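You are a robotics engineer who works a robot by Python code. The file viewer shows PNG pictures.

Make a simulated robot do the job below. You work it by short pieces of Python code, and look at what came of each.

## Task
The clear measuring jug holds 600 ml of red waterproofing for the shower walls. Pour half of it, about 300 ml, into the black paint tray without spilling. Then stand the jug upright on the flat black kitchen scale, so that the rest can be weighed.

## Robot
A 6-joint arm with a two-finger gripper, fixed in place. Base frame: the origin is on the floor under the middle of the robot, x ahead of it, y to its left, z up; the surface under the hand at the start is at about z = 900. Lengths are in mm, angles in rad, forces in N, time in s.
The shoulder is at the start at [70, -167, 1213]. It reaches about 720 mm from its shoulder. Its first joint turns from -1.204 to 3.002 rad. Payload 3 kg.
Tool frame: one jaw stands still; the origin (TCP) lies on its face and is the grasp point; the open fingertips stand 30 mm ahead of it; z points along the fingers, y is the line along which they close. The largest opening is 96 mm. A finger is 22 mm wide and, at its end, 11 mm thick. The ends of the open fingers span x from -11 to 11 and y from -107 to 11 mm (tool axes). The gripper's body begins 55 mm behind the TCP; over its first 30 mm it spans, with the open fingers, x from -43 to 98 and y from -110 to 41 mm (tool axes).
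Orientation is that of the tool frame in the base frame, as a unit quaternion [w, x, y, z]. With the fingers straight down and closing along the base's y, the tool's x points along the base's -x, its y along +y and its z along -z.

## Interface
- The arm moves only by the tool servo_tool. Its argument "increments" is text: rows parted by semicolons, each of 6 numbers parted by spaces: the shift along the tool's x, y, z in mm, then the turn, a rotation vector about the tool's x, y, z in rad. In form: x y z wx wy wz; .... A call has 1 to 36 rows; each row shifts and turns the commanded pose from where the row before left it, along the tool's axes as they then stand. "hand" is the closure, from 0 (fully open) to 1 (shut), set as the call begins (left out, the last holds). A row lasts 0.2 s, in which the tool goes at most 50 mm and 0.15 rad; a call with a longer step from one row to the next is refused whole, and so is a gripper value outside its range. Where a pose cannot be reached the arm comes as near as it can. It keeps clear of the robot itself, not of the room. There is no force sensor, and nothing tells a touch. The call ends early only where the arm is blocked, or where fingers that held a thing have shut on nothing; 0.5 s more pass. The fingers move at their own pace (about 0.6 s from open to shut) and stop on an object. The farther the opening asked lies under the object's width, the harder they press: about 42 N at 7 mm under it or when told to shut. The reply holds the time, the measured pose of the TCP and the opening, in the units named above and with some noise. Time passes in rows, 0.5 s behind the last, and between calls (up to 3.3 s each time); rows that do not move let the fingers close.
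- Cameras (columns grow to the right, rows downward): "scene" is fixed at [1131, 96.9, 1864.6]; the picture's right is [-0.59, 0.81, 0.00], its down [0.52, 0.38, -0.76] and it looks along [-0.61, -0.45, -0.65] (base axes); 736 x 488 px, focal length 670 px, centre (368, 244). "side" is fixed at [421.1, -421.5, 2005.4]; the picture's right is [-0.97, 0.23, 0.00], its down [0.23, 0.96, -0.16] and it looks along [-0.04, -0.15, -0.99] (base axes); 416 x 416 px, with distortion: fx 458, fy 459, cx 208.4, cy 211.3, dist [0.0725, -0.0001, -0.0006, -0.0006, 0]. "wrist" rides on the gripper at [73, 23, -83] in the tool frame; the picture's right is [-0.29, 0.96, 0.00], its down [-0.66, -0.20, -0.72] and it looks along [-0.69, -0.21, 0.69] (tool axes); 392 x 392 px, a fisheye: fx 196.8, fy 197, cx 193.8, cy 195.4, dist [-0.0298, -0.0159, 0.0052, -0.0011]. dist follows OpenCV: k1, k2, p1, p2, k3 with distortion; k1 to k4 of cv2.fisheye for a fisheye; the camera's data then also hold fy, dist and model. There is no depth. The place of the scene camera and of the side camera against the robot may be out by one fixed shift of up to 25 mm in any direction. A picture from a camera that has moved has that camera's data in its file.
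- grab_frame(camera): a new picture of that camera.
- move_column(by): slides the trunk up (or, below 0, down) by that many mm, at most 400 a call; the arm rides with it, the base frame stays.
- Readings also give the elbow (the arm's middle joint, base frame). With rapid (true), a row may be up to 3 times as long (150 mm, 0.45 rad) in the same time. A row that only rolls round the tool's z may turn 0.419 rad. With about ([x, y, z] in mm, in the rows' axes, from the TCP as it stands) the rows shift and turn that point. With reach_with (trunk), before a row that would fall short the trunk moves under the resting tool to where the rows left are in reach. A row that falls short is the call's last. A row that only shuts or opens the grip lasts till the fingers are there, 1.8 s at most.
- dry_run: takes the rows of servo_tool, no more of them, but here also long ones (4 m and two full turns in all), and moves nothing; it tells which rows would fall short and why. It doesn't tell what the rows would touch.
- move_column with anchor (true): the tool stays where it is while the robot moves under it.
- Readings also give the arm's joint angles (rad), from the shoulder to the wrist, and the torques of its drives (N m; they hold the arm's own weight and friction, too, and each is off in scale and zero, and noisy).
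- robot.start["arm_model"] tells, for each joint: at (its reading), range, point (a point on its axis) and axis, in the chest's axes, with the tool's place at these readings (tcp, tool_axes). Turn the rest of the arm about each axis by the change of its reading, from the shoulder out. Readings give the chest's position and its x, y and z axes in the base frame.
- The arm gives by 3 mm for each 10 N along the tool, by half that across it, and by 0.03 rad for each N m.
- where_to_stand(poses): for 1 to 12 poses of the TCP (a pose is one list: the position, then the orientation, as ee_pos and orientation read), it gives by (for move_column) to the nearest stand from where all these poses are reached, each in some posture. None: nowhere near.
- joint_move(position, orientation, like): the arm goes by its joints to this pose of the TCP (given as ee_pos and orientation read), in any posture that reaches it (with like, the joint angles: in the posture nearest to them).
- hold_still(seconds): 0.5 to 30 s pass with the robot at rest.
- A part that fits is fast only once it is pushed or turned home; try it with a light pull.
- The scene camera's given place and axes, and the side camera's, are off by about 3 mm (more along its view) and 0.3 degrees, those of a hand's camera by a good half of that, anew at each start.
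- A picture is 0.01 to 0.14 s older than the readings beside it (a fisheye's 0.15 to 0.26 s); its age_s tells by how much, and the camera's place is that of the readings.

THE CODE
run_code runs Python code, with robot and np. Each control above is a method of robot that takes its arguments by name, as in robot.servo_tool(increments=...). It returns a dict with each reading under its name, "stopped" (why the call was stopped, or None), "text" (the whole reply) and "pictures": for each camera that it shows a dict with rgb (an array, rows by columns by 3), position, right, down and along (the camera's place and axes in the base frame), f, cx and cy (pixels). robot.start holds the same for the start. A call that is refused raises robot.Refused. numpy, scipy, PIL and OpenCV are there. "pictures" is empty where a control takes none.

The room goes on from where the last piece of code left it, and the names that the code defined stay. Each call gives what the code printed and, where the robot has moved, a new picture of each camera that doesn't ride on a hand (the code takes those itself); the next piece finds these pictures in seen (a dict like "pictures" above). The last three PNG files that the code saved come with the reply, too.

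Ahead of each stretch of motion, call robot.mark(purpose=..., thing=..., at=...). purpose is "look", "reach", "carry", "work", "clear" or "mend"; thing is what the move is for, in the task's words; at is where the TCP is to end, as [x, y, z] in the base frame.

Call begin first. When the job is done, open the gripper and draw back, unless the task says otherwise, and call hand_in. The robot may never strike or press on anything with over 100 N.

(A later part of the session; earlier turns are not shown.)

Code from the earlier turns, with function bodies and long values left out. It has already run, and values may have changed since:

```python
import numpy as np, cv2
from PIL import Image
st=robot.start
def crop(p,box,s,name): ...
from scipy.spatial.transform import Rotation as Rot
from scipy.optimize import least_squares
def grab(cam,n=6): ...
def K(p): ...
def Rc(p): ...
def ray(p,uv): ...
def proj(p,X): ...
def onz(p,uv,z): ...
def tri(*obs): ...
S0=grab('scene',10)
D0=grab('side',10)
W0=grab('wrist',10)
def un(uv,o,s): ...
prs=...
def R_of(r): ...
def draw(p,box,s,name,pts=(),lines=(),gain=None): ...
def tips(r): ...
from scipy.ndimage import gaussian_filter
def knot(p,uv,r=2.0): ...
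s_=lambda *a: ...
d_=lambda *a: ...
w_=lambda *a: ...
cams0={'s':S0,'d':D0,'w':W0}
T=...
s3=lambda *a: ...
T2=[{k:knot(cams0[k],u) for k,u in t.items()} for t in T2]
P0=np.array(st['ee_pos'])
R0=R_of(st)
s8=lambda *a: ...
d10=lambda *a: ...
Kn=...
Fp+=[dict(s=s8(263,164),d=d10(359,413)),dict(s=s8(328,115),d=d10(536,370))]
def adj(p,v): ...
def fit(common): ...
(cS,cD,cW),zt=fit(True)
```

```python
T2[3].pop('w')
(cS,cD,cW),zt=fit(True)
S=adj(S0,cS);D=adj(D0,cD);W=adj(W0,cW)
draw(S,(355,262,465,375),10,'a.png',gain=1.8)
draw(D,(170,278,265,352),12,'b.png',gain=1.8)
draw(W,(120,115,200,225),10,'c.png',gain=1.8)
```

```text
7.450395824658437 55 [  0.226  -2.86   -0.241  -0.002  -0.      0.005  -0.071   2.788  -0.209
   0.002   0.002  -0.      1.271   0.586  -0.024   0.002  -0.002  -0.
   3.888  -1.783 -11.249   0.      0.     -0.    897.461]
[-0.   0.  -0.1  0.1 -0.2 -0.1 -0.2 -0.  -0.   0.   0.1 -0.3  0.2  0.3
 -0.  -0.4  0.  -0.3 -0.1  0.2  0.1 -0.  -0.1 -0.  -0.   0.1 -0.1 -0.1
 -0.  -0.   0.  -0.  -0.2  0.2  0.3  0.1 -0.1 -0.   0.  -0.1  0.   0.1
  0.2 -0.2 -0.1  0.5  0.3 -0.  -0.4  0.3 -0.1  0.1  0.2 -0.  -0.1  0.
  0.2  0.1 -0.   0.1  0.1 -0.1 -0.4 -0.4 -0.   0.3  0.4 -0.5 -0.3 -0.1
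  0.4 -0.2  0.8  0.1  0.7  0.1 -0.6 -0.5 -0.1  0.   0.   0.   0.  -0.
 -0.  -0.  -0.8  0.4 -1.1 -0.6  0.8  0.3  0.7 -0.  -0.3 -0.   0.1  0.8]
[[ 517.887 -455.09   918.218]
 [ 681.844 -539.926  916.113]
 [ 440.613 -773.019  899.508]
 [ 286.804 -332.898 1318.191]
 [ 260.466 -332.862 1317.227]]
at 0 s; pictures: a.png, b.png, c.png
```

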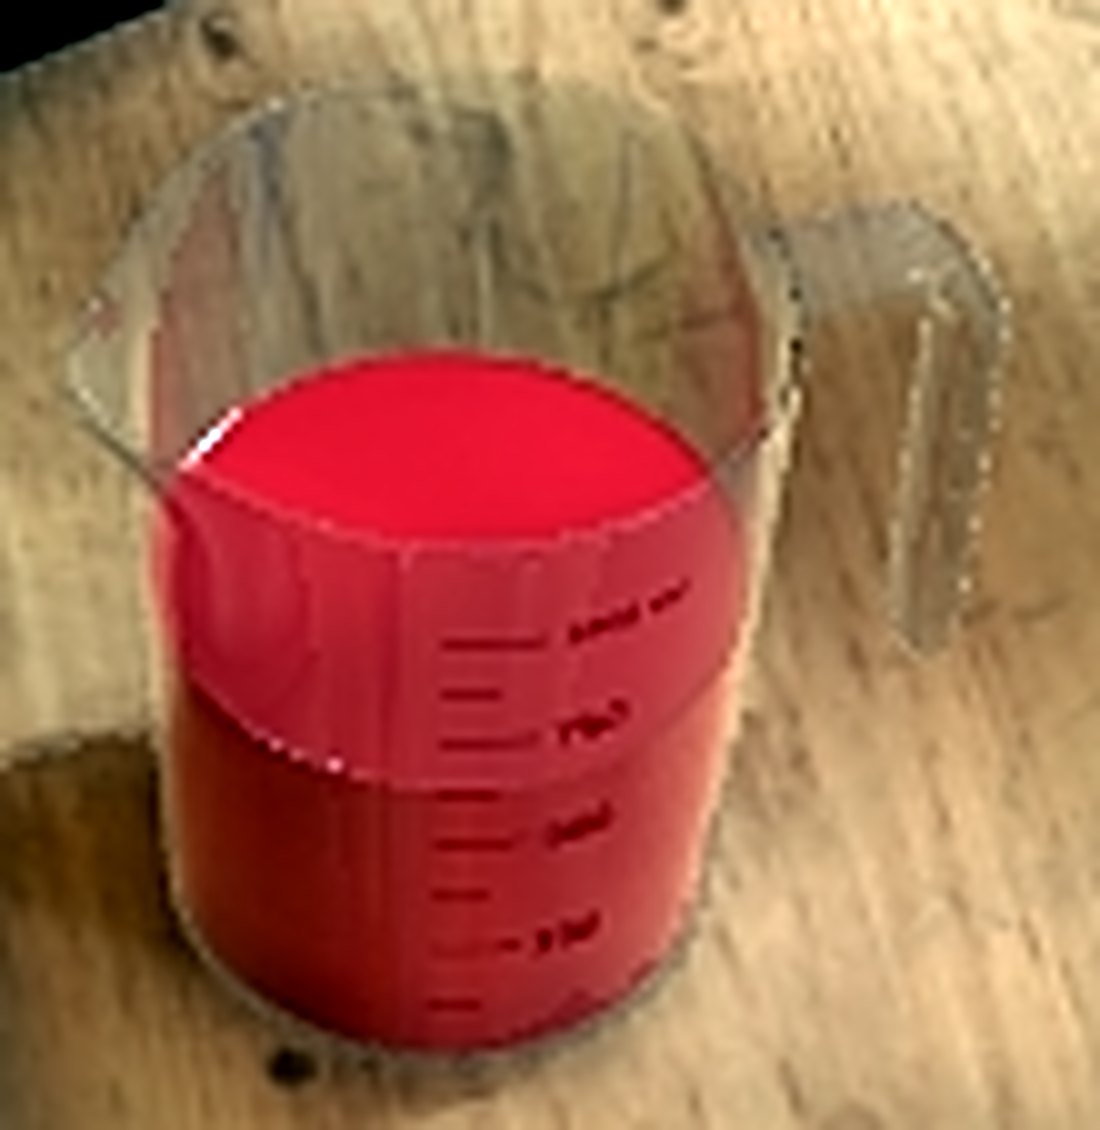

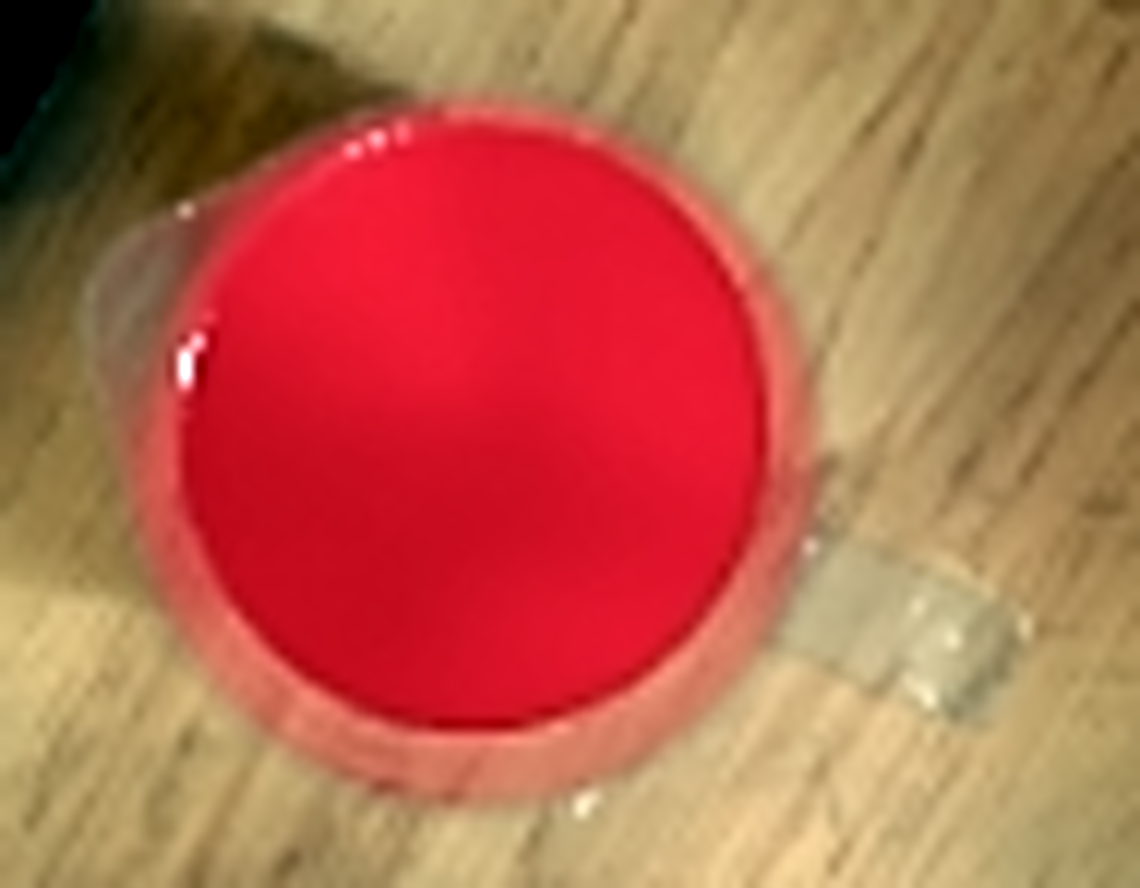

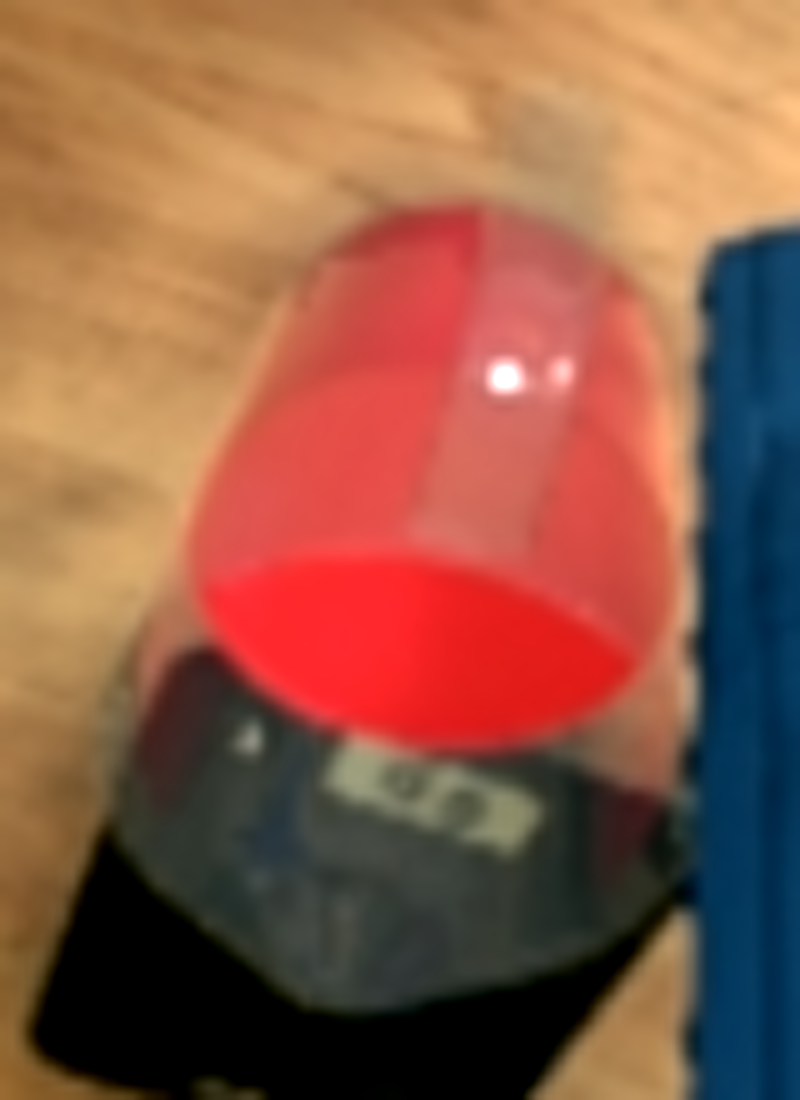

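```python
sj=lambda *a:un(a,(355,262),10); dj=lambda *a:un(a,(170,278),12); wj=lambda *a:un(a,(120,115),10)
def fitcirc(obs,x0,fix=None):
    def res(x):
        x=x.copy()
        if fix is not None: x[:2]=fix
        return [np.linalg.norm(onz(p,u,x[2])[:2]-x[:2])-x[3] for p,u in obs]
    o=least_squares(res,np.array(x0,float));print(o.x,o.fun.round(1));return o.x
liq=[(S,sj(*u)) for u in[(440,349),(300,376),(600,385),(690,455),(742,570),(700,695),(600,762),(450,790),(335,768),(230,712)]]+[(D,dj(*u)) for u in[(475,123),(770,425),(475,731),(180,440),(685,212),(683,642),(265,642)]]+[(W,wj(*u)) for u in[(450,750),(300,710),(600,700),(420,365),(210,610)]]
Lq=fitcirc(liq,[430,-360,980,55])
rim=[(S,sj(*u)) for u in[(450,545),(600,530),(700,482),(770,420),(795,320),(770,235),(400,88),(280,105),(330,530)]]+[(D,dj(*u)) for u in[(815,440),(475,803),(480,100),(720,700),(230,705),(720,205)]]+[(W,wj(*u)) for u in[(380,547),(250,570),(520,582),(620,642)]]
Rm=fitcirc(rim,[430,-360,1050,60]);Rm2=fitcirc(rim,[430,-360,1050,60],Lq[:2])
bot=[(S,sj(*u)) for u in[(440,1053),(300,1022),(200,925),(600,1008),(680,920)]]
B=fitcirc(bot,[430,-360,900,50],Lq[:2])
print('spout',tri((S,sj(66,372)),(D,dj(90,285)),(W,wj(340,1012))))
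print('handle end',tri((S,sj(925,640)),(W,wj(565,100))))
for z in(1030,1040):
  print([onz(D,dj(*u),z) for u in[(825,530),(775,645),(1030,620),(975,730)]])
for a,b in[((80,255),(388,88)),((268,548),(315,530)),((856,305),(890,603)),((607,68),(938,155))]:
    print('tray',tri((S,s_(*a)),(D,d_(*b))))
for a,b in[((140,332),(422,150)),((308,266),(593,166)),((328,226),(625,153))]:
    print('well',tri((S,s_(*a)),(D,d_(*b))))
print(onz(D,d_(540,545),900),onz(D,d_(360,520),900))
for a,b in[((222,750),(212,628)),((680,700),(513,815)),((718,983),(360,1055)),((217,1037),(60,860))]:
    print('scale',tri((S,s_(*a)),(D,d_(*b))))
```

```text
[ 435.817 -357.999  977.375   53.163] [ 1.2  0.8  0.5 -1.  -1.  -0.  -0.   0.5 -0.   0.1 -0.3  0.   0.3  0.1
 -0.   0.2  0.4  0.6 -0.  -1.   0.5 -1.9]
[ 435.908 -357.907 1041.674   57.806] [-1.1 -0.5 -0.7  0.5 -0.2 -0.3 -1.3  1.8  0.4 -0.6 -0.3 -0.3  0.1  0.9
 -0.2  1.1 -0.7  0.5  0.9]
[  430.    -1551.922  1041.592    57.8  ] [-1.  -0.5 -0.6  0.6 -0.2 -0.3 -1.4  1.8  0.4 -0.6 -0.2 -0.4  0.1  1.
 -0.3  1.  -0.8  0.5  0.9]
[  430.    -7791.213   898.916    47.129] [-0.1  0.7  0.4 -0.8 -0.2]
spout (array([ 493.448, -398.486, 1045.765]), [array([0.6, 0.8]), array([-0.1,  0.5]), array([-1.1,  0.4])])
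handle end (array([ 360.506, -301.417,  929.007]), [array([-0.4, -0.2]), array([ 0.4, -0.2])])
[array([ 381.408, -329.975, 1030.   ]), array([ 394.287, -313.658, 1030.   ]), array([ 351.159, -307.607, 1030.   ]), array([ 364.729, -292.407, 1030.   ])]
[array([ 381.859, -330.914, 1040.   ]), array([ 394.605, -314.767, 1040.   ]), array([ 351.924, -308.778, 1040.   ]), array([ 365.354, -293.736, 1040.   ])]
tray (array([ 459.717, -888.4  ,  958.163]), [array([-0.5, -0.1]), array([0.3, 0.3])])
tray (array([ 559.3  , -641.577,  961.469]), [array([1.4, 0.2]), array([-0.9, -0.7])])
tray (array([ 250.249, -523.452,  963.199]), [array([ 0.8, -0. ]), array([-0.5, -0.4])])
tray (array([ 153.417, -774.251,  956.29 ]), [array([ 0., -0.]), array([ 0., -0.])])
well (array([ 449.097, -866.302,  908.286]), [array([-0.9, -0.2]), array([0.7, 0.6])])
well (array([ 349.374, -834.795,  904.797]), [array([-0.2, -0. ]), array([0.1, 0.1])])
well (array([ 330.464, -832.857,  922.19 ]), [array([0.5, 0.1]), array([-0.3, -0.3])])
[ 435.501 -611.957  900.   ] [ 537.908 -652.205  900.   ]
scale (array([ 635.287, -606.759,  912.699]), [array([0.2, 0. ]), array([-0.1, -0.1])])
scale (array([ 486.373, -457.566,  912.522]), [array([-0.2, -0. ]), array([0.2, 0.1])])
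scale (array([ 601.043, -346.331,  910.717]), [array([-0.4, -0. ]), array([0.2, 0.2])])
scale (array([ 746.406, -495.234,  912.181]), [array([0.4, 0. ]), array([-0.2, -0.1])])
at 0 s; pictures: none, as the robot has not moved
```

```python
J0=np.array([435.85,-357.95,897.5]); yaw0=np.radians(-36.0)
def Rz(a): return Rot.from_rotvec([0,0,a]).as_matrix()
def Ry(a): return Rot.from_rotvec([0,a,0]).as_matrix()
def onplane(p,uv,P,n):
    d=ray(p,uv); return p['position']+d*((P-p['position'])@n)/(d@n)
RJ=Rz(yaw0)
for nm,us,yy in[('near',[(805,300),(810,318),(915,275),(900,298),(945,305),(985,285),(1003,320),(995,400),(985,487),(965,585),(950,635),(920,655)],10),('far',[(775,232),(860,208),(910,205),(960,245),(928,320),(912,450),(895,600)],-10)]:
    for u in us: print(nm,u,((onplane(S,sj(*u),J0+RJ@[0,yy,0],RJ[:,1])-J0)@RJ).round(1))
# pad extent
for u in[(757,940),(765,560),(778,962)]:
    print((onplane(W,w_(*u),P0+R0@[11,0,0],R0[:,0])-P0)@R0)
def circ(r,z): a=np.linspace(0,2*np.pi,60);return np.c_[r*np.cos(a),r*np.sin(a),0*a+z]
hp=np.array([[-57,133],[-85,133],[-93,130],[-97,122],[-97,32],[-88,32],[-88,120],[-85,124],[-57,124]])
def jugl(P,R):
    L=[circ(58,144.5),circ(50,0)]+[np.c_[hp[:,0],0*hp[:,0]+y,hp[:,1]] for y in(-10,10)]+[np.array([[0,0,144.5],[70.5,0,144.5]])]
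    return [P+l@R.T for l in L]
draw(S,(355,262,465,375),10,'a.png',gain=1.8,lines=jugl(J0,RJ))
draw(D,(170,278,265,352),12,'b.png',gain=1.8,lines=jugl(J0,RJ))
draw(W,(120,115,200,225),10,'c.png',gain=1.8,lines=jugl(J0,RJ))
```

```text
near (805, 300) [-60.3  10.  137.2]
near (810, 318) [-61.6  10.  132.5]
near (915, 275) [-81.   10.  137.3]
near (900, 298) [-78.5  10.  132.4]
near (945, 305) [-87.4  10.  128.1]
near (985, 285) [-94.8  10.  130.8]
near (1003, 320) [-99.1  10.  120.9]
near (995, 400) [-99.3  10.  100.8]
near (985, 487) [-99.3  10.   78.5]
near (965, 585) [-97.6  10.   53.3]
near (950, 635) [-95.6  10.   40.6]
near (920, 655) [-90.  10.  37.]
far (775, 232) [-62.8 -10.  134.6]
far (860, 208) [-78.9 -10.  135.9]
far (910, 205) [-88.6 -10.  133.9]
far (960, 245) [-99.3 -10.  120.9]
far (928, 320) [-94.5 -10.  103.5]
far (912, 450) [-94.  -10.   70.2]
far (895, 600) [-93.7 -10.   30.2]
[ 11.      3.125 -42.226]
[11.     3.307 28.687]
[ 11.      5.241 -45.091]
at 0 s; pictures: a.png, b.png, c.png
```

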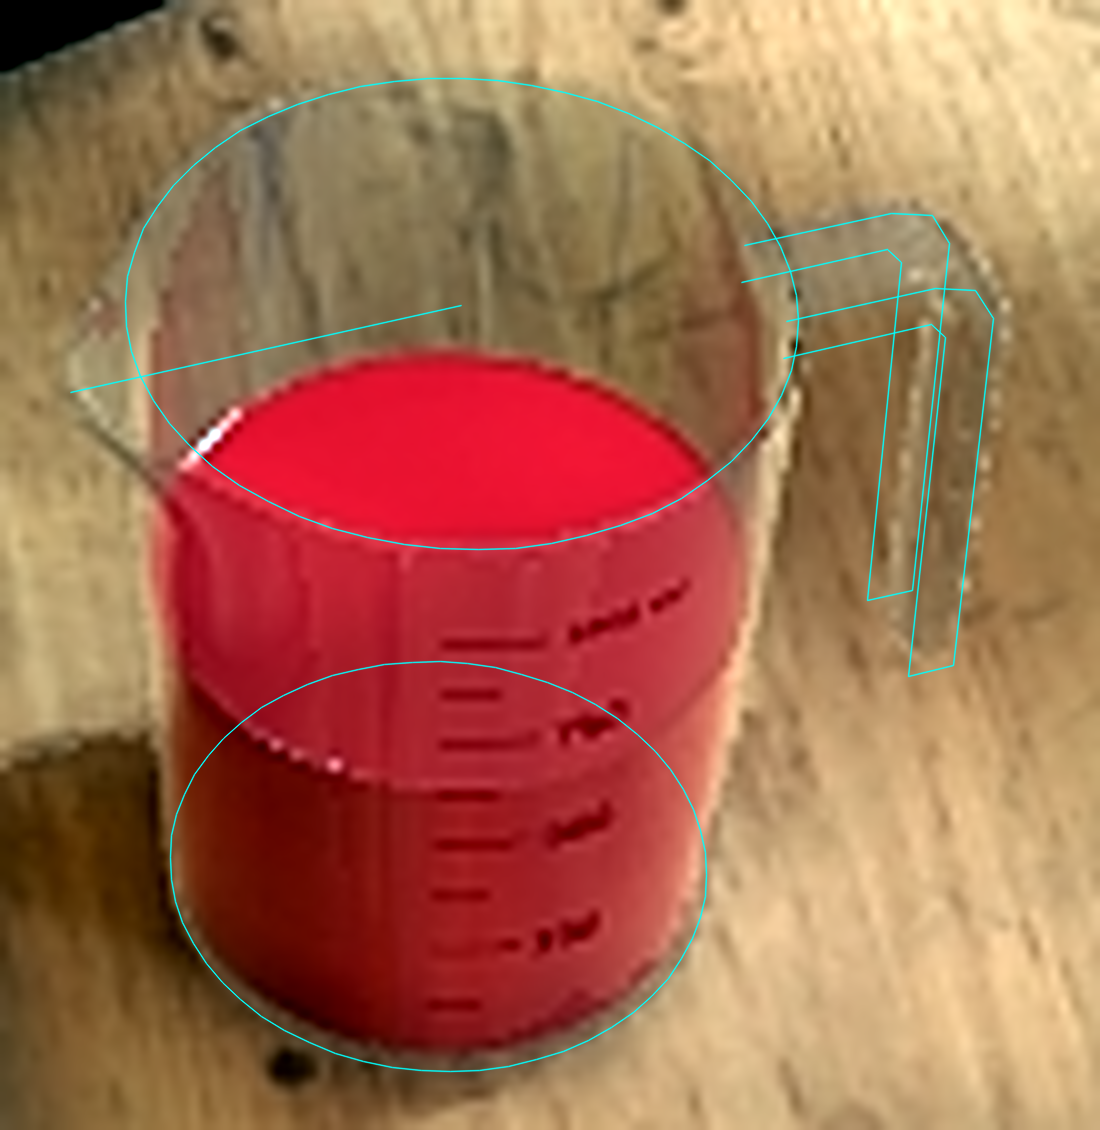

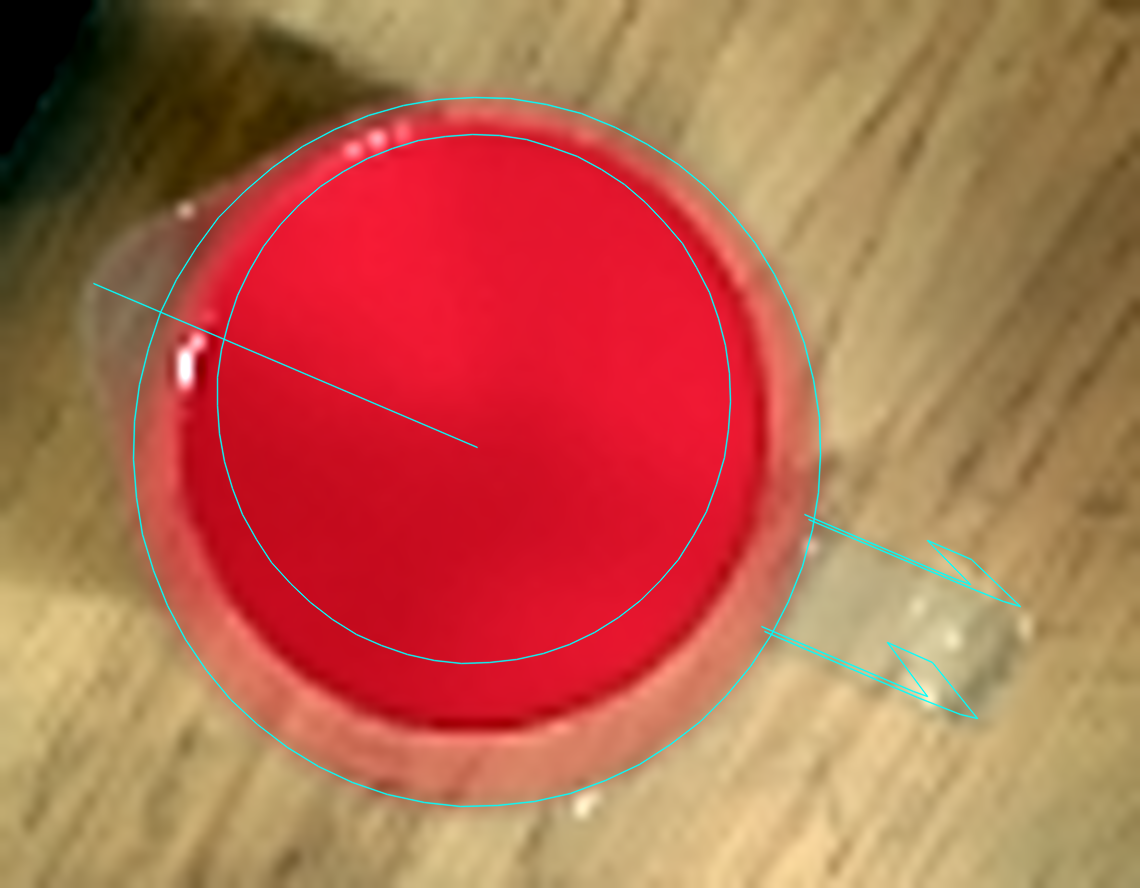

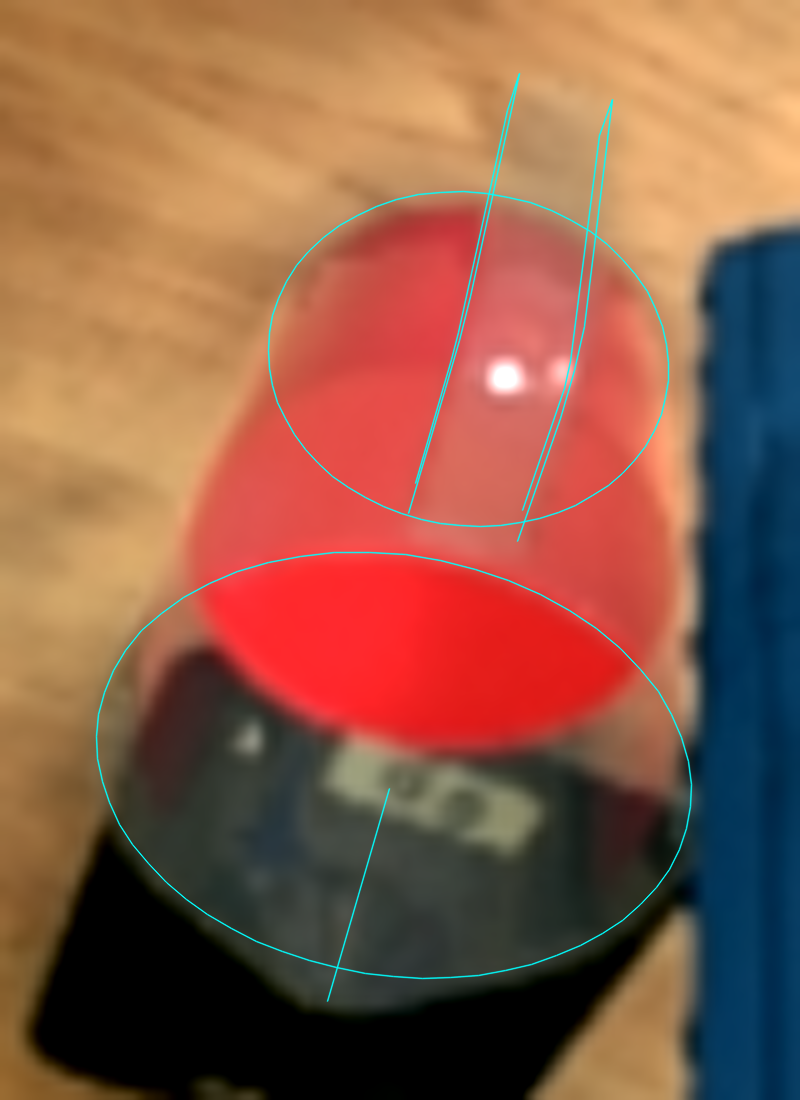

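```python
yaw0=np.radians(-36.8);RJ=Rz(yaw0)
hp=np.array([[-58,137],[-84,137],[-94,132],[-99,121],[-98,36],[-88,36],[-88,119],[-83,126],[-57,126]])
am=st['arm_model'];ax=np.array(am['axis']);pt=np.array(am['point']);at=np.array(am['at']);rg=np.array(am['range']);idx=[0,1,3,4,5,6]
CH=np.array(st['chest position']);CA=np.array(st['chest axes']).T
def fk(q,ch=None):
    ch=CH if ch is None else ch
    R=np.eye(3);t=np.zeros(3);pts=[]
    for i in idx:
        pts.append(ch+CA@(R@pt[i]+t))
        Ri=Rot.from_rotvec(ax[i]/np.linalg.norm(ax[i])*(q[i]-at[i])).as_matrix()
        t=t+R@(pt[i]-Ri@pt[i]);R=R@Ri
    return ch+CA@(R@am['tcp']+t),CA@R@np.array(am['tool_axes']).T,np.array(pts)
def ik(P,R,q0,ch=None):
    def res(x):
        q=np.zeros(7);q[idx]=x;p,r,_=fk(q,ch)
        return np.r_[p-P,200*Rot.from_matrix(r.T@R).as_rotvec()]
    o=least_squares(res,np.clip(np.array(q0)[idx],rg[idx,0]+1e-3,rg[idx,1]-1e-3),bounds=(rg[idx,0],rg[idx,1]));q=np.zeros(7);q[idx]=o.x
    return q,np.linalg.norm(o.fun)
def grip(phi,hz,zc):
    # tool in the jug's frame; the bar's middle crosses the finger at tool z=zc
    z=np.array([np.cos(phi),0,-np.sin(phi)]);y=np.array([0,1.,0]);x=np.cross(y,z)
    return np.array([-93,10,hz])-zc*z,np.array([x,y,z]).T
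LIP=np.array([70.5,0,145.])
def quat(R): q=Rot.from_matrix(R).as_quat();return [float(q[3]),*map(float,q[:3])]
U=np.array([.935,-.355,0]);V=np.array([.355,.935,0])
for ph in(30,35,40,45):
  for dz in (0,80):
    g,G=grip(np.radians(ph),76,-7);ch=CH+[0,0,dz];q=at;print('phi',ph,dz)
    ps=[('pre',J0+RJ@(g-70*G[:,2]),RJ@G),('grasp',J0+RJ@g,RJ@G),('lift',J0+RJ@g+[0,0,80],RJ@G)]
    L=U*640+V*-465
    for th,z in((0,1130),(45,1060),(63,1025)):
        R=Rz(np.radians(-54))@Ry(np.radians(th));ps.append((th,L+[0,0,z]+R@(g-LIP),R@G))
    R=Rz(np.radians(-35));ps.append(('scale',np.array([620,-480,917])+R@g,R@G))
    for n,P,R in ps:
        q,e=ik(P,R,q,ch);pp=fk(q,ch)[2];print('  ',n,P.round(),q.round(2),round(e,1),'elb',pp[2].round(),'wr',pp[4].round())
```

```text
phi 30 0
   pre [ 324. -262. 1005.] [-0.15  1.19  0.    2.51 -2.82  1.66 -1.77] 57.9 elb [  81. -410. 1111.] wr [ 245. -199. 1113.]
   grasp [ 372. -298.  970.] [-0.28  1.37  0.    2.47 -2.86  1.47 -1.59] 25.9 elb [  81. -424. 1154.] wr [ 242. -220. 1092.]
   lift [ 372. -298. 1050.] [-0.    1.37  0.    2.51 -2.7   1.66 -1.7 ] 14.1 elb [  97. -424. 1160.] wr [ 253. -208. 1151.]
   0 [ 349. -529. 1058.] [-0.29  1.82  0.    1.86 -2.56  1.36 -1.41] 68.2 elb [ 114. -421. 1265.] wr [ 334. -356. 1131.]
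   45 [ 346. -525. 1120.] [ 0.35  1.61  0.    1.23 -1.81  1.74 -2.59] 14.5 elb [  92. -429. 1231.] wr [ 336. -490. 1309.]
   63 [ 361. -546. 1132.] [-0.52  2.05  0.    0.68 -0.87  1.62 -2.96] 0.0 elb [ 154. -399. 1304.] wr [ 367. -554. 1322.]
   scale [ 555. -422.  990.] [-0.93  2.57  0.    1.57 -2.74  0.54 -0.57] 28.1 elb [ 262. -310. 1321.] wr [ 398. -356. 1096.]
phi 30 80
   pre [ 324. -262. 1005.] [-0.42  1.32  0.    2.51 -2.86  1.46 -1.56] 56.9 elb [  68. -421. 1221.] wr [ 216. -209. 1153.]
   grasp [ 372. -298.  970.] [-0.37  1.2   0.    2.27 -2.86  1.24 -1.74] 58.4 elb [  60. -412. 1194.] wr [ 256. -244. 1124.]
   lift [ 372. -298. 1050.] [-0.28  1.37  0.    2.47 -2.86  1.47 -1.59] 25.9 elb [  81. -424. 1234.] wr [ 242. -220. 1172.]
   0 [ 349. -529. 1058.] [-0.65  1.84  0.    1.86 -2.81  1.2  -1.03] 42.0 elb [ 133. -420. 1331.] wr [ 293. -370. 1123.]
   45 [ 346. -525. 1120.] [ 0.06  1.59  0.    1.22 -1.72  1.5  -2.55] 25.9 elb [  96. -429. 1300.] wr [ 351. -493. 1307.]
   63 [ 361. -546. 1132.] [-0.61  1.95  0.    0.8  -0.87  1.42 -2.92] 0.0 elb [ 148. -410. 1357.] wr [ 367. -554. 1322.]
   scale [ 555. -422.  990.] [-1.15  2.25  0.    1.37 -0.53 -0.38 -3.  ] 59.6 elb [ 231. -371. 1334.] wr [ 399. -380. 1128.]
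phi 35 0
   pre [ 326. -263. 1010.] [-0.09  1.26  0.    2.51 -2.65  1.69 -1.73] 46.2 elb [  90. -417. 1131.] wr [ 245. -201. 1133.]
   grasp [ 372. -298.  969.] [-0.25  1.27  0.    2.45 -2.86  1.51 -1.68] 12.8 elb [  76. -417. 1130.] wr [ 247. -216. 1091.]
   lift [ 372. -298. 1049.] [ 0.03  1.39  0.    2.51 -2.61  1.68 -1.7 ] 4.0 elb [  98. -425. 1165.] wr [ 251. -207. 1160.]
   0 [ 349. -528. 1057.] [-0.21  1.78  0.    1.79 -2.42  1.34 -1.59] 69.0 elb [ 107. -424. 1259.] wr [ 343. -367. 1153.]
   45 [ 345. -524. 1120.] [ 0.35  1.6   0.    1.19 -1.77  1.78 -2.62] 5.4 elb [  92. -429. 1229.] wr [ 333. -499. 1309.]
   63 [ 361. -546. 1132.] [-0.63  2.08  0.    0.58 -0.77  1.7  -3.  ] 5.8 elb [ 167. -396. 1299.] wr [ 373. -561. 1320.]
   scale [ 554. -422.  989.] [-0.94  2.57  0.    1.37 -2.15  0.32 -1.15] 21.1 elb [ 263. -310. 1320.] wr [ 424. -353. 1116.]
phi 35 80
   pre [ 326. -263. 1010.] [-0.4   1.26  0.    2.51 -2.86  1.49 -1.61] 39.9 elb [  64. -417. 1209.] wr [ 218. -206. 1154.]
   grasp [ 372. -298.  969.] [-0.36  1.15  0.    2.26 -2.86  1.26 -1.78] 44.0 elb [  57. -406. 1182.] wr [ 258. -241. 1120.]
   lift [ 372. -298. 1049.] [-0.25  1.27  0.    2.45 -2.86  1.51 -1.68] 12.8 elb [  76. -417. 1210.] wr [ 247. -216. 1171.]
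   0 [ 349. -528. 1057.] [-0.58  1.81  0.    1.81 -2.67  1.13 -1.19] 46.3 elb [ 127. -422. 1330.] wr [ 305. -375. 1138.]
   45 [ 345. -524. 1120.] [ 0.06  1.59  0.    1.17 -1.68  1.54 -2.6 ] 16.9 elb [  96. -429. 1298.] wr [ 348. -504. 1309.]
   63 [ 361. -546. 1132.] [-0.78  2.01  0.    0.68 -0.7   1.5  -3.  ] 1.8 elb [ 167. -404. 1352.] wr [ 376. -565. 1321.]
   scale [ 554. -422.  989.] [-1.15  2.27  0.    1.34 -0.51 -0.29 -3.  ] 52.9 elb [ 235. -368. 1336.] wr [ 407. -381. 1134.]
phi 40 0
   pre [ 329. -265. 1014.] [-0.04  1.3   0.    2.51 -2.53  1.7  -1.71] 33.2 elb [  94. -420. 1142.] wr [ 244. -201. 1148.]
   grasp [ 372. -297.  969.] [-0.21  1.16  0.    2.43 -2.86  1.56 -1.79] 0.5 elb [  74. -407. 1103.] wr [ 255. -211. 1092.]
   lift [ 372. -297. 1049.] [ 0.07  1.4   0.    2.48 -2.5   1.67 -1.72] 0.0 elb [ 100. -425. 1170.] wr [ 255. -210. 1171.]
   0 [ 348. -528. 1057.] [-0.13  1.74  0.    1.71 -2.3   1.33 -1.78] 68.0 elb [ 102. -426. 1251.] wr [ 351. -382. 1174.]
   45 [ 345. -524. 1120.] [ 0.12  1.75  0.    1.12 -1.5   1.68 -2.65] 0.0 elb [  91. -425. 1261.] wr [ 335. -510. 1309.]
   63 [ 361. -545. 1133.] [-0.69  2.09  0.    0.54 -0.71  1.75 -3.  ] 15.6 elb [ 173. -394. 1295.] wr [ 376. -563. 1318.]
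   scale [ 554. -422.  989.] [-0.96  2.57  0.    1.31 -1.88  0.3  -1.41] 8.5 elb [ 265. -310. 1316.] wr [ 435. -347. 1117.]
phi 40 80
   pre [ 329. -265. 1014.] [-0.37  1.2   0.    2.51 -2.86  1.53 -1.67] 23.4 elb [  60. -411. 1193.] wr [ 221. -201. 1156.]
   grasp [ 372. -297.  969.] [-0.35  1.09  0.    2.24 -2.86  1.29 -1.84] 30.1 elb [  54. -399. 1168.] wr [ 261. -238. 1118.]
   lift [ 372. -297. 1049.] [-0.21  1.16  0.    2.43 -2.86  1.56 -1.79] 0.5 elb [  74. -407. 1183.] wr [ 255. -211. 1172.]
   0 [ 348. -528. 1057.] [-0.5   1.78  0.    1.74 -2.51  1.08 -1.38] 49.2 elb [ 119. -424. 1327.] wr [ 318. -384. 1155.]
   45 [ 345. -524. 1120.] [ 0.06  1.58  0.    1.13 -1.63  1.58 -2.64] 7.6 elb [  96. -429. 1297.] wr [ 345. -514. 1310.]
   63 [ 361. -545. 1133.] [-0.84  2.03  0.    0.63 -0.64  1.56 -3.  ] 11.7 elb [ 174. -402. 1350.] wr [ 380. -567. 1319.]
   scale [ 554. -422.  989.] [-1.15  2.57  0.    1.19 -1.79  0.18 -1.45] 33.5 elb [ 281. -310. 1357.] wr [ 433. -359. 1147.]
phi 45 0
   pre [ 332. -268. 1018.] [ 0.    1.33  0.    2.51 -2.44  1.72 -1.7 ] 19.4 elb [  97. -422. 1150.] wr [ 243. -201. 1160.]
   grasp [ 371. -297.  969.] [-0.16  1.19  0.    2.39 -2.73  1.56 -1.81] 0.0 elb [  80. -410. 1111.] wr [ 264. -217. 1103.]
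   lift [ 371. -297. 1049.] [ 0.11  1.4   0.    2.43 -2.38  1.66 -1.76] 0.0 elb [ 101. -426. 1172.] wr [ 264. -217. 1183.]
   0 [ 348. -528. 1056.] [-0.06  1.7   0.    1.62 -2.18  1.35 -1.95] 65.4 elb [  99. -427. 1244.] wr [ 356. -400. 1193.]
   45 [ 345. -523. 1120.] [-0.11  1.87  0.    1.01 -1.26  1.63 -2.73] 0.0 elb [ 105. -418. 1285.] wr [ 345. -523. 1310.]
   63 [ 360. -545. 1133.] [-0.74  2.1   0.    0.5  -0.67  1.81 -3.  ] 25.4 elb [ 179. -393. 1291.] wr [ 379. -566. 1315.]
   scale [ 554. -421.  988.] [-0.97  2.54  0.    1.26 -1.59  0.29 -1.72] 0.0 elb [ 264. -315. 1312.] wr [ 444. -344. 1122.]
phi 45 80
   pre [ 332. -268. 1018.] [-0.34  1.12  0.    2.51 -2.86  1.59 -1.74] 7.7 elb [  57. -403. 1175.] wr [ 225. -195. 1159.]
   grasp [ 371. -297.  969.] [-0.32  1.02  0.    2.23 -2.86  1.33 -1.9 ] 16.7 elb [  52. -390. 1153.] wr [ 266. -233. 1117.]
   lift [ 371. -297. 1049.] [-0.16  1.19  0.    2.39 -2.73  1.56 -1.81] 0.0 elb [  80. -410. 1191.] wr [ 264. -217. 1183.]
   0 [ 348. -528. 1056.] [-0.43  1.74  0.    1.66 -2.35  1.06 -1.59] 50.5 elb [ 112. -426. 1321.] wr [ 329. -396. 1172.]
   45 [ 345. -523. 1120.] [-0.11  1.68  0.    1.08 -1.42  1.52 -2.68] 0.0 elb [ 100. -428. 1318.] wr [ 345. -523. 1310.]
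   63 [ 360. -545. 1133.] [-0.9   2.05  0.    0.59 -0.59  1.62 -3.  ] 21.6 elb [ 180. -400. 1346.] wr [ 383. -569. 1317.]
   scale [ 554. -421.  988.] [-1.15  2.57  0.    1.2  -1.69  0.19 -1.54] 24.2 elb [ 281. -310. 1357.] wr [ 434. -353. 1147.]
at 0 s; pictures: none, as the robot has not moved
```

```python
axn=[a/np.linalg.norm(a) if np.linalg.norm(a)>0 else a for a in ax]
def sk(a): return np.array([[0,-a[2],a[1]],[a[2],0,-a[0]],[-a[1],a[0],0]])
Ks=[sk(a) for a in axn];K2=[k@k for k in Ks];I3=np.eye(3);TCP0=np.array(am['tcp']);TA=Rot.from_matrix(np.array(am['tool_axes']).T).as_matrix();CA=Rot.from_matrix(CA).as_matrix()
def fkj(x,dz=0):
    R=CA;t=CH+[0,0,dz];ps=[];As=[]
    for j,i in enumerate(idx):
        ps.append(R@pt[i]+t);As.append(R@axn[i]);a=x[j]-at[i]
        Ri=I3+np.sin(a)*Ks[i]+(1-np.cos(a))*K2[i]
        t=t+R@(pt[i]-Ri@pt[i]);R=R@Ri
    p=R@TCP0+t;ps=np.array(ps);As=np.array(As)
    return p,R@TA,np.r_[np.cross(As,p-ps).T,200*As.T],ps
def ikn(P,R,x,dz=0,n=30):
    x=np.array(x,float)
    for _ in range(n):
        p,r,Jm,ps=fkj(x,dz);e=np.r_[P-p,200*cv2.Rodrigues(R@r.T)[0].ravel()]
        if np.linalg.norm(e)<.05:break
        d=np.linalg.solve(Jm.T@Jm+4*np.eye(6),Jm.T@e);m=np.abs(d).max()
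        x+=d*min(1,.5/m)
    return x,np.linalg.norm(e),np.linalg.svd(Jm)[1][-1],ps
lo,hi=rg[idx,0],rg[idx,1]
def marg(x): return min((x-lo).min(),(hi-x).min())
rng=np.random.default_rng(0)
def allik(P,R,dz,n=30):
    out=[]
    for _ in range(n):
        x,e,s,ps=ikn(P,R,rng.uniform(lo,hi),dz)
        x=(x+np.pi)%(2*np.pi)-np.pi
        if e<.1 and marg(x)>0 and not any(np.abs(x-o[0]).max()<.05 for o in out): out.append((x,s,ps))
    return out
def grip2(phi,hz,zc,up):
    g,G=grip(phi,hz,zc)
    if up: g=g*[1,-1,1];G=G@Rz(np.pi)
    return g,G
import time;t0=time.time()
for up in(0,1):
 for ph in(30,45,55):
  for dz in(-100,0,120):
    g,G=grip2(np.radians(ph),76,-7,up);print('up',up,'phi',ph,'dz',dz)
    R=Rz(np.radians(-65))@Ry(np.radians(64));Rs=Rz(np.radians(-40))
    for n,P,Rr in[('grasp',J0+RJ@g,RJ@G),('pour',U*640+V*-465+[0,0,1025]+R@(g-LIP),R@G),('scale',np.array([620,-480,917])+Rs@g,Rs@G)]:
        for x,s,ps in allik(P,Rr,dz,20): print('   ',n,x.round(2),'sv',round(s),'m',round(marg(x),2),'elb',ps[2].round())
print(time.time()-t0)
```

```text
up 0 phi 30 dz -100
    scale [ 0.58  0.36  1.63 -0.25 -1.35  0.58] sv 86 m 0.66 elb [ 227. -260.  922.]
    scale [-0.71  2.36  1.81  0.53 -0.79  2.3 ] sv 73 m 0.2 elb [ 212. -351. 1236.]
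up 0 phi 30 dz 0
    grasp [-1.1   2.12  2.47 -0.07 -1.6   2.63] sv 39 m 0.04 elb [ 203. -391. 1249.]
    grasp [-0.34 -0.15  2.34 -0.68 -1.07  0.55] sv 60 m 0.18 elb [   9. -128.  958.]
    pour [-0.7   2.13  0.56 -0.68  1.64 -2.8 ] sv 31 m 0.2 elb [ 181. -389. 1302.]
    pour [-0.62  2.3   0.92  2.52 -1.5   0.65] sv 29 m 0.27 elb [ 192. -363. 1339.]
    scale [ 0.39  0.33  1.49 -0.35 -1.07  0.74] sv 83 m 0.73 elb [ 190. -251.  993.]
    scale [-1.05  2.44  1.65  0.31 -0.78  2.66] sv 77 m 0.1 elb [ 257. -337. 1287.]
up 0 phi 30 dz 120
    grasp [-0.45 -0.01  1.88 -0.92 -0.71  1.13] sv 51 m 0.39 elb [ -21. -164. 1084.]
    grasp [-0.46  0.51  2.17  2.69  1.07 -2.  ] sv 68 m 0.18 elb [  -9. -295. 1115.]
    pour [-0.82  2.22  1.06  2.54 -1.18  0.67] sv 28 m 0.32 elb [ 204. -376. 1420.]
    pour [ 0.84  1.09  0.73 -2.45  1.91 -2.76] sv 36 m 0.1 elb [ 177. -400. 1273.]
    pour [-0.89  2.04  0.74 -0.61  1.31 -2.78] sv 36 m 0.22 elb [ 179. -401. 1385.]
    scale [ 0.34  0.26  1.08 -0.62 -0.67  1.06] sv 51 m 0.66 elb [ 180. -235. 1103.]
up 0 phi 45 dz -100
    grasp [ 0.24 -0.    2.49 -0.49 -2.    0.26] sv 36 m 0.0 elb [ 159. -166.  864.]
    grasp [ 0.19  1.42  2.42 -2.32  1.7  -1.78] sv 22 m 0.09 elb [ 104. -426. 1078.]
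    scale [-0.66  2.47  1.74  1.09 -0.59  1.9 ] sv 47 m 0.1 elb [ 217. -330. 1257.]
    scale [ 0.76  0.37  1.51 -0.1  -1.6   0.49] sv 83 m 0.4 elb [ 258. -263.  954.]
    scale [-0.71  2.53  1.3  -1.31  0.52 -2.03] sv 44 m 0.03 elb [ 231. -316. 1258.]
up 0 phi 45 dz 0
    grasp [-0.16 -0.02  2.38 -0.45 -1.54  0.49] sv 48 m 0.13 elb [  54. -162.  949.]
    grasp [-0.16  1.19  2.39 -2.73  1.56 -1.81] sv 36 m 0.13 elb [  80. -410. 1111.]
    scale [-0.97  2.46  1.63  0.71 -0.52  2.31] sv 52 m 0.11 elb [ 253. -332. 1304.]
    scale [ 0.55  0.35  1.44 -0.12 -1.35  0.6 ] sv 88 m 0.66 elb [ 221. -258. 1016.]
up 0 phi 45 dz 120
    grasp [-0.35  0.    2.03 -0.51 -1.06  0.75] sv 76 m 0.4 elb [   4. -167. 1076.]
    scale [ 0.45  0.29  1.12 -0.24 -0.95  0.73] sv 76 m 0.69 elb [ 204. -241. 1117.]
up 0 phi 55 dz -100
    grasp [-0.13  2.28  2.26 -1.8   0.96 -1.49] sv 25 m 0.25 elb [ 118. -366. 1278.]
    grasp [ 0.27  1.35  2.3  -2.16  1.77 -1.91] sv 23 m 0.21 elb [ 111. -423. 1064.]
    scale [ 0.89  0.38  1.36 -0.03 -1.74  0.45] sv 78 m 0.27 elb [ 277. -263.  981.]
    scale [-0.75  2.51  1.18 -0.92  0.64 -2.42] sv 54 m 0.06 elb [ 233. -323. 1248.]
up 0 phi 55 dz 0
    grasp [-0.06  0.12  2.37 -0.26 -1.82  0.55] sv 40 m 0.14 elb [  82. -198.  950.]
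    grasp [-0.08  1.21  2.28 -2.48  1.57 -1.88] sv 34 m 0.23 elb [  90. -413. 1118.]
    scale [ 0.67  0.37  1.34 -0.02 -1.5   0.54] sv 82 m 0.51 elb [ 243. -261. 1037.]
    scale [ 0.67  0.68  1.27 -2.85  1.45 -2.7 ] sv 83 m 0.02 elb [ 218. -332. 1070.]
    scale [-0.96  2.54  1.58  1.24 -0.4   1.88] sv 31 m 0.03 elb [ 262. -315. 1314.]
    scale [-1.01  2.52  1.14 -0.96  0.42 -2.29] sv 40 m 0.04 elb [ 265. -319. 1302.]
up 0 phi 55 dz 120
    grasp [-0.27  0.07  2.06 -0.31 -1.31  0.68] sv 73 m 0.45 elb [  25. -186. 1073.]
    scale [ 0.56  0.31  1.05 -0.08 -1.12  0.62] sv 75 m 0.71 elb [ 225. -246. 1135.]
up 1 phi 30 dz -100
    scale [ 0.53  0.45  1.68 -0.17 -1.36 -2.54] sv 81 m 0.46 elb [ 213. -280.  922.]
    scale [-0.66  2.26  1.83  0.49 -0.81 -0.92] sv 75 m 0.31 elb [ 193. -370. 1226.]
up 1 phi 30 dz 0
    grasp [-0.42  0.03  2.37 -0.61 -1.11 -2.45] sv 49 m 0.14 elb [ -12. -174.  961.]
    grasp [-1.09  1.88  2.46 -0.21 -1.57 -0.69] sv 34 m 0.05 elb [ 153. -417. 1225.]
    pour [-0.5   2.22  1.01  2.41 -1.5  -2.46] sv 30 m 0.34 elb [ 170. -375. 1339.]
    scale [-1.02  2.35  1.67  0.25 -0.78 -0.52] sv 78 m 0.13 elb [ 241. -354. 1284.]
    scale [ 0.34  0.4   1.54 -0.28 -1.07 -2.38] sv 84 m 0.62 elb [ 176. -268.  993.]
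up 1 phi 30 dz 120
    grasp [-0.51  0.63  2.19  2.72  1.08  1.25] sv 66 m 0.15 elb [ -11. -322. 1134.]
    grasp [-0.5   0.08  1.91 -0.88 -0.72 -1.95] sv 51 m 0.48 elb [ -33. -187. 1090.]
    pour [-0.8   1.97  0.78 -0.72  1.32  0.37] sv 35 m 0.36 elb [ 162. -408. 1384.]
    pour [-0.7   2.12  1.14  2.39 -1.19 -2.43] sv 25 m 0.45 elb [ 178. -391. 1419.]
    pour [ 0.75  1.16  0.76 -2.34  1.9   0.39] sv 34 m 0.11 elb [ 160. -408. 1274.]
    scale [ 0.29  0.31  1.13 -0.56 -0.66 -2.1 ] sv 52 m 0.71 elb [ 168. -247. 1101.]
up 1 phi 45 dz -100
    scale [ 0.72  0.82  1.48 -2.8   1.55  0.47] sv 75 m 0.07 elb [ 208. -358.  996.]
    scale [ 0.72  0.45  1.56 -0.02 -1.62 -2.63] sv 78 m 0.37 elb [ 245. -281.  952.]
    scale [-0.62  2.37  1.77  1.05 -0.63 -1.3 ] sv 51 m 0.19 elb [ 201. -349. 1250.]
    scale [-0.66  2.46  1.33 -1.37  0.53  1.11] sv 44 m 0.1 elb [ 217. -331. 1256.]
up 1 phi 45 dz 0
    grasp [-0.26  0.19  2.43 -0.32 -1.56 -2.49] sv 35 m 0.08 elb [  30. -215.  956.]
    grasp [-0.27  1.48  2.39 -2.63  1.41  1.58] sv 26 m 0.12 elb [  89. -428. 1181.]
    scale [ 0.5   0.42  1.49 -0.06 -1.35 -2.53] sv 85 m 0.47 elb [ 207. -274. 1015.]
    scale [-0.97  2.54  1.27 -1.61  0.36  1.5 ] sv 28 m 0.02 elb [ 264. -314. 1312.]
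    scale [ 0.5   0.78  1.43 -2.83  1.3   0.56] sv 83 m 0.03 elb [ 183. -351. 1061.]
    scale [-0.94  2.37  1.65  0.66 -0.54 -0.87] sv 54 m 0.19 elb [ 238. -349. 1301.]
up 1 phi 45 dz 120
    grasp [-0.42  0.11  2.06 -0.45 -1.06 -2.32] sv 76 m 0.45 elb [ -11. -194. 1082.]
    scale [ 0.4   0.34  1.18 -0.18 -0.96 -2.42] sv 79 m 0.58 elb [ 191. -253. 1115.]
up 1 phi 55 dz -100
    scale [-0.71  2.44  1.2  -0.99  0.64  0.72] sv 53 m 0.12 elb [ 220. -336. 1247.]
    scale [-0.65  2.51  1.65  1.62 -0.56 -1.71] sv 33 m 0.05 elb [ 219. -321. 1265.]
    scale [ 0.85  0.44  1.42  0.04 -1.75 -2.68] sv 75 m 0.26 elb [ 266. -279.  977.]
    scale [ 0.86  0.77  1.32 -2.8   1.68  0.37] sv 75 m 0.07 elb [ 231. -349. 1010.]
up 1 phi 55 dz 0
    grasp [-0.17  0.36  2.44 -0.07 -1.81 -2.38] sv 25 m 0.07 elb [  55. -259.  965.]
    grasp [-0.22  1.55  2.28 -2.35  1.33  1.49] sv 20 m 0.23 elb [  95. -429. 1200.]
    grasp [-0.59  2.45  2.27 -2.28  0.78  2.27] sv 17 m 0.11 elb [ 206. -333. 1365.]
    scale [ 0.62  0.43  1.39  0.05 -1.51 -2.6 ] sv 80 m 0.41 elb [ 230. -277. 1034.]
    scale [-0.93  2.46  1.61  1.18 -0.42 -1.28] sv 34 m 0.11 elb [ 248. -333. 1313.]
    scale [-0.98  2.46  1.17 -1.02  0.42  0.85] sv 39 m 0.1 elb [ 254. -332. 1303.]
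    scale [ 0.63  0.75  1.29 -2.78  1.43  0.45] sv 80 m 0.09 elb [ 205. -345. 1073.]
up 1 phi 55 dz 120
    grasp [-0.34  0.92  2.09 -2.84  1.27  1.13] sv 59 m 0.02 elb [  42. -376. 1173.]
    grasp [-0.34  0.19  2.1  -0.23 -1.3  -2.39] sv 67 m 0.41 elb [   9. -215. 1080.]
    scale [ 0.52  0.63  1.04 -2.86  1.08  0.45] sv 78 m 0.01 elb [ 198. -321. 1161.]
    scale [ 0.51  0.36  1.11 -0.02 -1.13 -2.54] sv 78 m 0.47 elb [ 214. -258. 1131.]
2.1341452598571777
at 0 s; pictures: none, as the robot has not moved
```

```python
def pourpose(g,G,yaw,th,L):
    R=Rz(np.radians(yaw))@Ry(np.radians(th));return L+R@(g-LIP),R@G
def lipz(th,cl=14):
    R=Ry(np.radians(th));return 962+cl-(R@(np.array([51,0,0])-LIP))[2]
seeds={'A':[.9,.9,.9,.5,-1.9,.5],'B':[.5,1.2,.9,-2.1,1.8,-2.7],'B2':[-.7,2.0,.8,-.7,1.5,-2.8]}
for up in(0,1):
 for ph in(20,30,35,40,45):
  for dz in(0,140):
    g,G=grip2(np.radians(ph),74,-7,up)
    for nm,sd in seeds.items():
        best=[]
        for yaw in range(-110,-20,5):
            L=U*645+V*-470-Rz(np.radians(yaw))@[12,0,0]
            x=np.array(sd);x[5]+=up*(np.pi if x[5]<0 else -np.pi);ms=[];ss=[];xs=[]
            for th in(55,60,66,55,45,38):
                x,e,s,ps=ikn(*pourpose(g,G,yaw,th,L+[0,0,lipz(th)]),x,dz);ms.append(marg(x) if e<.1 else -9);ss.append(s);xs.append(x)
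            if min(ms)>0.02: best.append((yaw,round(float(min(ms)),2),round(min(ss))))
        if best: print(up,ph,dz,nm,best)
```

```text
0 20 0 B2 [(-90, 0.18, 20), (-85, 0.26, 32), (-80, 0.36, 38), (-75, 0.41, 42)]
0 20 140 A [(-95, 0.15, 21), (-90, 0.11, 32), (-85, 0.09, 36), (-80, 0.08, 37), (-75, 0.08, 31)]
0 20 140 B [(-85, 0.07, 41), (-80, 0.22, 44), (-75, 0.22, 42), (-70, 0.24, 12)]
0 20 140 B2 [(-85, 0.08, 39), (-80, 0.17, 42), (-75, 0.25, 42), (-70, 0.33, 13)]
0 30 0 B2 [(-75, 0.22, 19), (-70, 0.26, 25)]
0 30 140 A [(-85, 0.05, 16), (-80, 0.04, 24), (-75, 0.03, 27)]
0 30 140 B [(-85, 0.06, 12), (-80, 0.18, 25), (-75, 0.17, 30), (-70, 0.15, 21)]
0 30 140 B2 [(-70, 0.08, 24)]
0 35 140 B [(-75, 0.07, 8), (-70, 0.13, 19)]
1 20 0 B2 [(-95, 0.16, 27), (-90, 0.24, 35), (-85, 0.35, 40), (-80, 0.43, 42), (-75, 0.47, 19)]
1 20 140 A [(-105, 0.2, 6), (-100, 0.13, 27), (-95, 0.08, 34), (-90, 0.07, 37), (-85, 0.07, 37), (-80, 0.08, 32)]
1 20 140 B [(-90, 0.03, 43), (-85, 0.2, 44), (-80, 0.22, 43), (-75, 0.25, 22)]
1 20 140 B2 [(-95, 0.03, 36), (-90, 0.12, 40), (-85, 0.21, 42), (-80, 0.29, 42), (-75, 0.37, 25)]
1 30 0 B2 [(-85, 0.2, 17), (-80, 0.32, 25), (-75, 0.35, 29)]
1 30 140 A [(-95, 0.06, 14), (-90, 0.04, 23), (-85, 0.03, 27)]
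1 30 140 B [(-95, 0.03, 8), (-90, 0.18, 23), (-85, 0.17, 30), (-80, 0.16, 33), (-75, 0.15, 24)]
1 30 140 B2 [(-80, 0.07, 33), (-75, 0.13, 27)]
1 35 0 B2 [(-75, 0.05, 1)]
1 35 140 B [(-85, 0.11, 10), (-80, 0.14, 19), (-75, 0.13, 24)]
at 0 s; pictures: none, as the robot has not moved
```

```python
# graduation marks on the near wall -> heights
def oncone(p,uv,P,R,r0=49.5,r1=58.8,H=145):
    d=R.T@ray(p,uv);o=R.T@(p['position']-P);k=(r1-r0)/H
    a=d[0]**2+d[1]**2-(k*d[2])**2;b=2*(o[0]*d[0]+o[1]*d[1]-(r0+k*o[2])*k*d[2]);c=o[0]**2+o[1]**2-(r0+k*o[2])**2
    t=(-b-np.sqrt(b*b-4*a*c))/(2*a);return o+t*d
for v,u in[(1000,(470,645)),(875,(470,695)),(750,(470,745)),(625,(465,797)),(500,(465,846)),(375,(460,895)),(250,(460,949)),(125,(455,1005))]: print(v,oncone(S,sj(*u),J0,RJ))
class Jug:
    def __init__(s,r0=47.5,r1=57.3,zb=3,H=145): s.r0,s.r1,s.zb,s.H=r0,r1,zb,H
    def r(s,z): return s.r0+(s.r1-s.r0)*(z-s.zb)/(s.H-s.zb)
    def vol(s,th,pnt):
        z=np.linspace(s.zb,s.H,801);z=(z[1:]+z[:-1])/2;r=s.r(z);t=max(np.tan(np.radians(th)),1e-4)
        x=np.clip((pnt[0]+(z-pnt[2])/t)/r,-1,1)
        return (r*r*(np.arccos(x)-x*np.sqrt(1-x*x))).sum()*(z[1]-z[0])/1000
jg=Jug();print(jg.vol(0,[0,0,79.9]),jg.r(79.9))
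for th in range(40,74,2): print(th,round(jg.vol(th,[69.5,0,145])),round(jg.vol(th,[57.3,0,145])))
# tray outline at rim height
for u in[(400,80),(930,148),(946,170),(900,590),(875,612),(330,541),(310,510),(376,100)]:
    X=onz(D,d_(*u),960);print(X.round(),round(X@U),round(X@V))
```

```text
1000 [ 16.218  54.881 120.477]
875 [ 15.546  54.186 107.138]
750 [14.861 53.475 93.573]
625 [14.969 52.49  79.243]
500 [14.281 51.767 65.492]
375 [14.429 50.796 51.532]
250 [13.652 49.968 35.852]
125 [13.695 48.855 19.306]
607.8822243454977 52.80718309859155
40 680 773
42 644 742
44 605 710
46 565 677
48 523 641
50 478 603
52 430 562
54 383 519
56 336 473
58 292 428
60 250 384
62 210 340
64 173 299
66 139 259
68 108 222
70 81 186
72 56 153
[ 452. -892.  960.] 739 -673
[ 158. -778.  960.] 424 -672
[ 152. -763.  960.] 413 -659
[ 241. -528.  960.] 413 -408
[ 258. -519.  960.] 426 -394
[ 551. -632.  960.] 739 -395
[ 558. -652.  960.] 753 -411
[ 469. -883.  960.] 752 -659
at 0 s; pictures: none, as the robot has not moved
```

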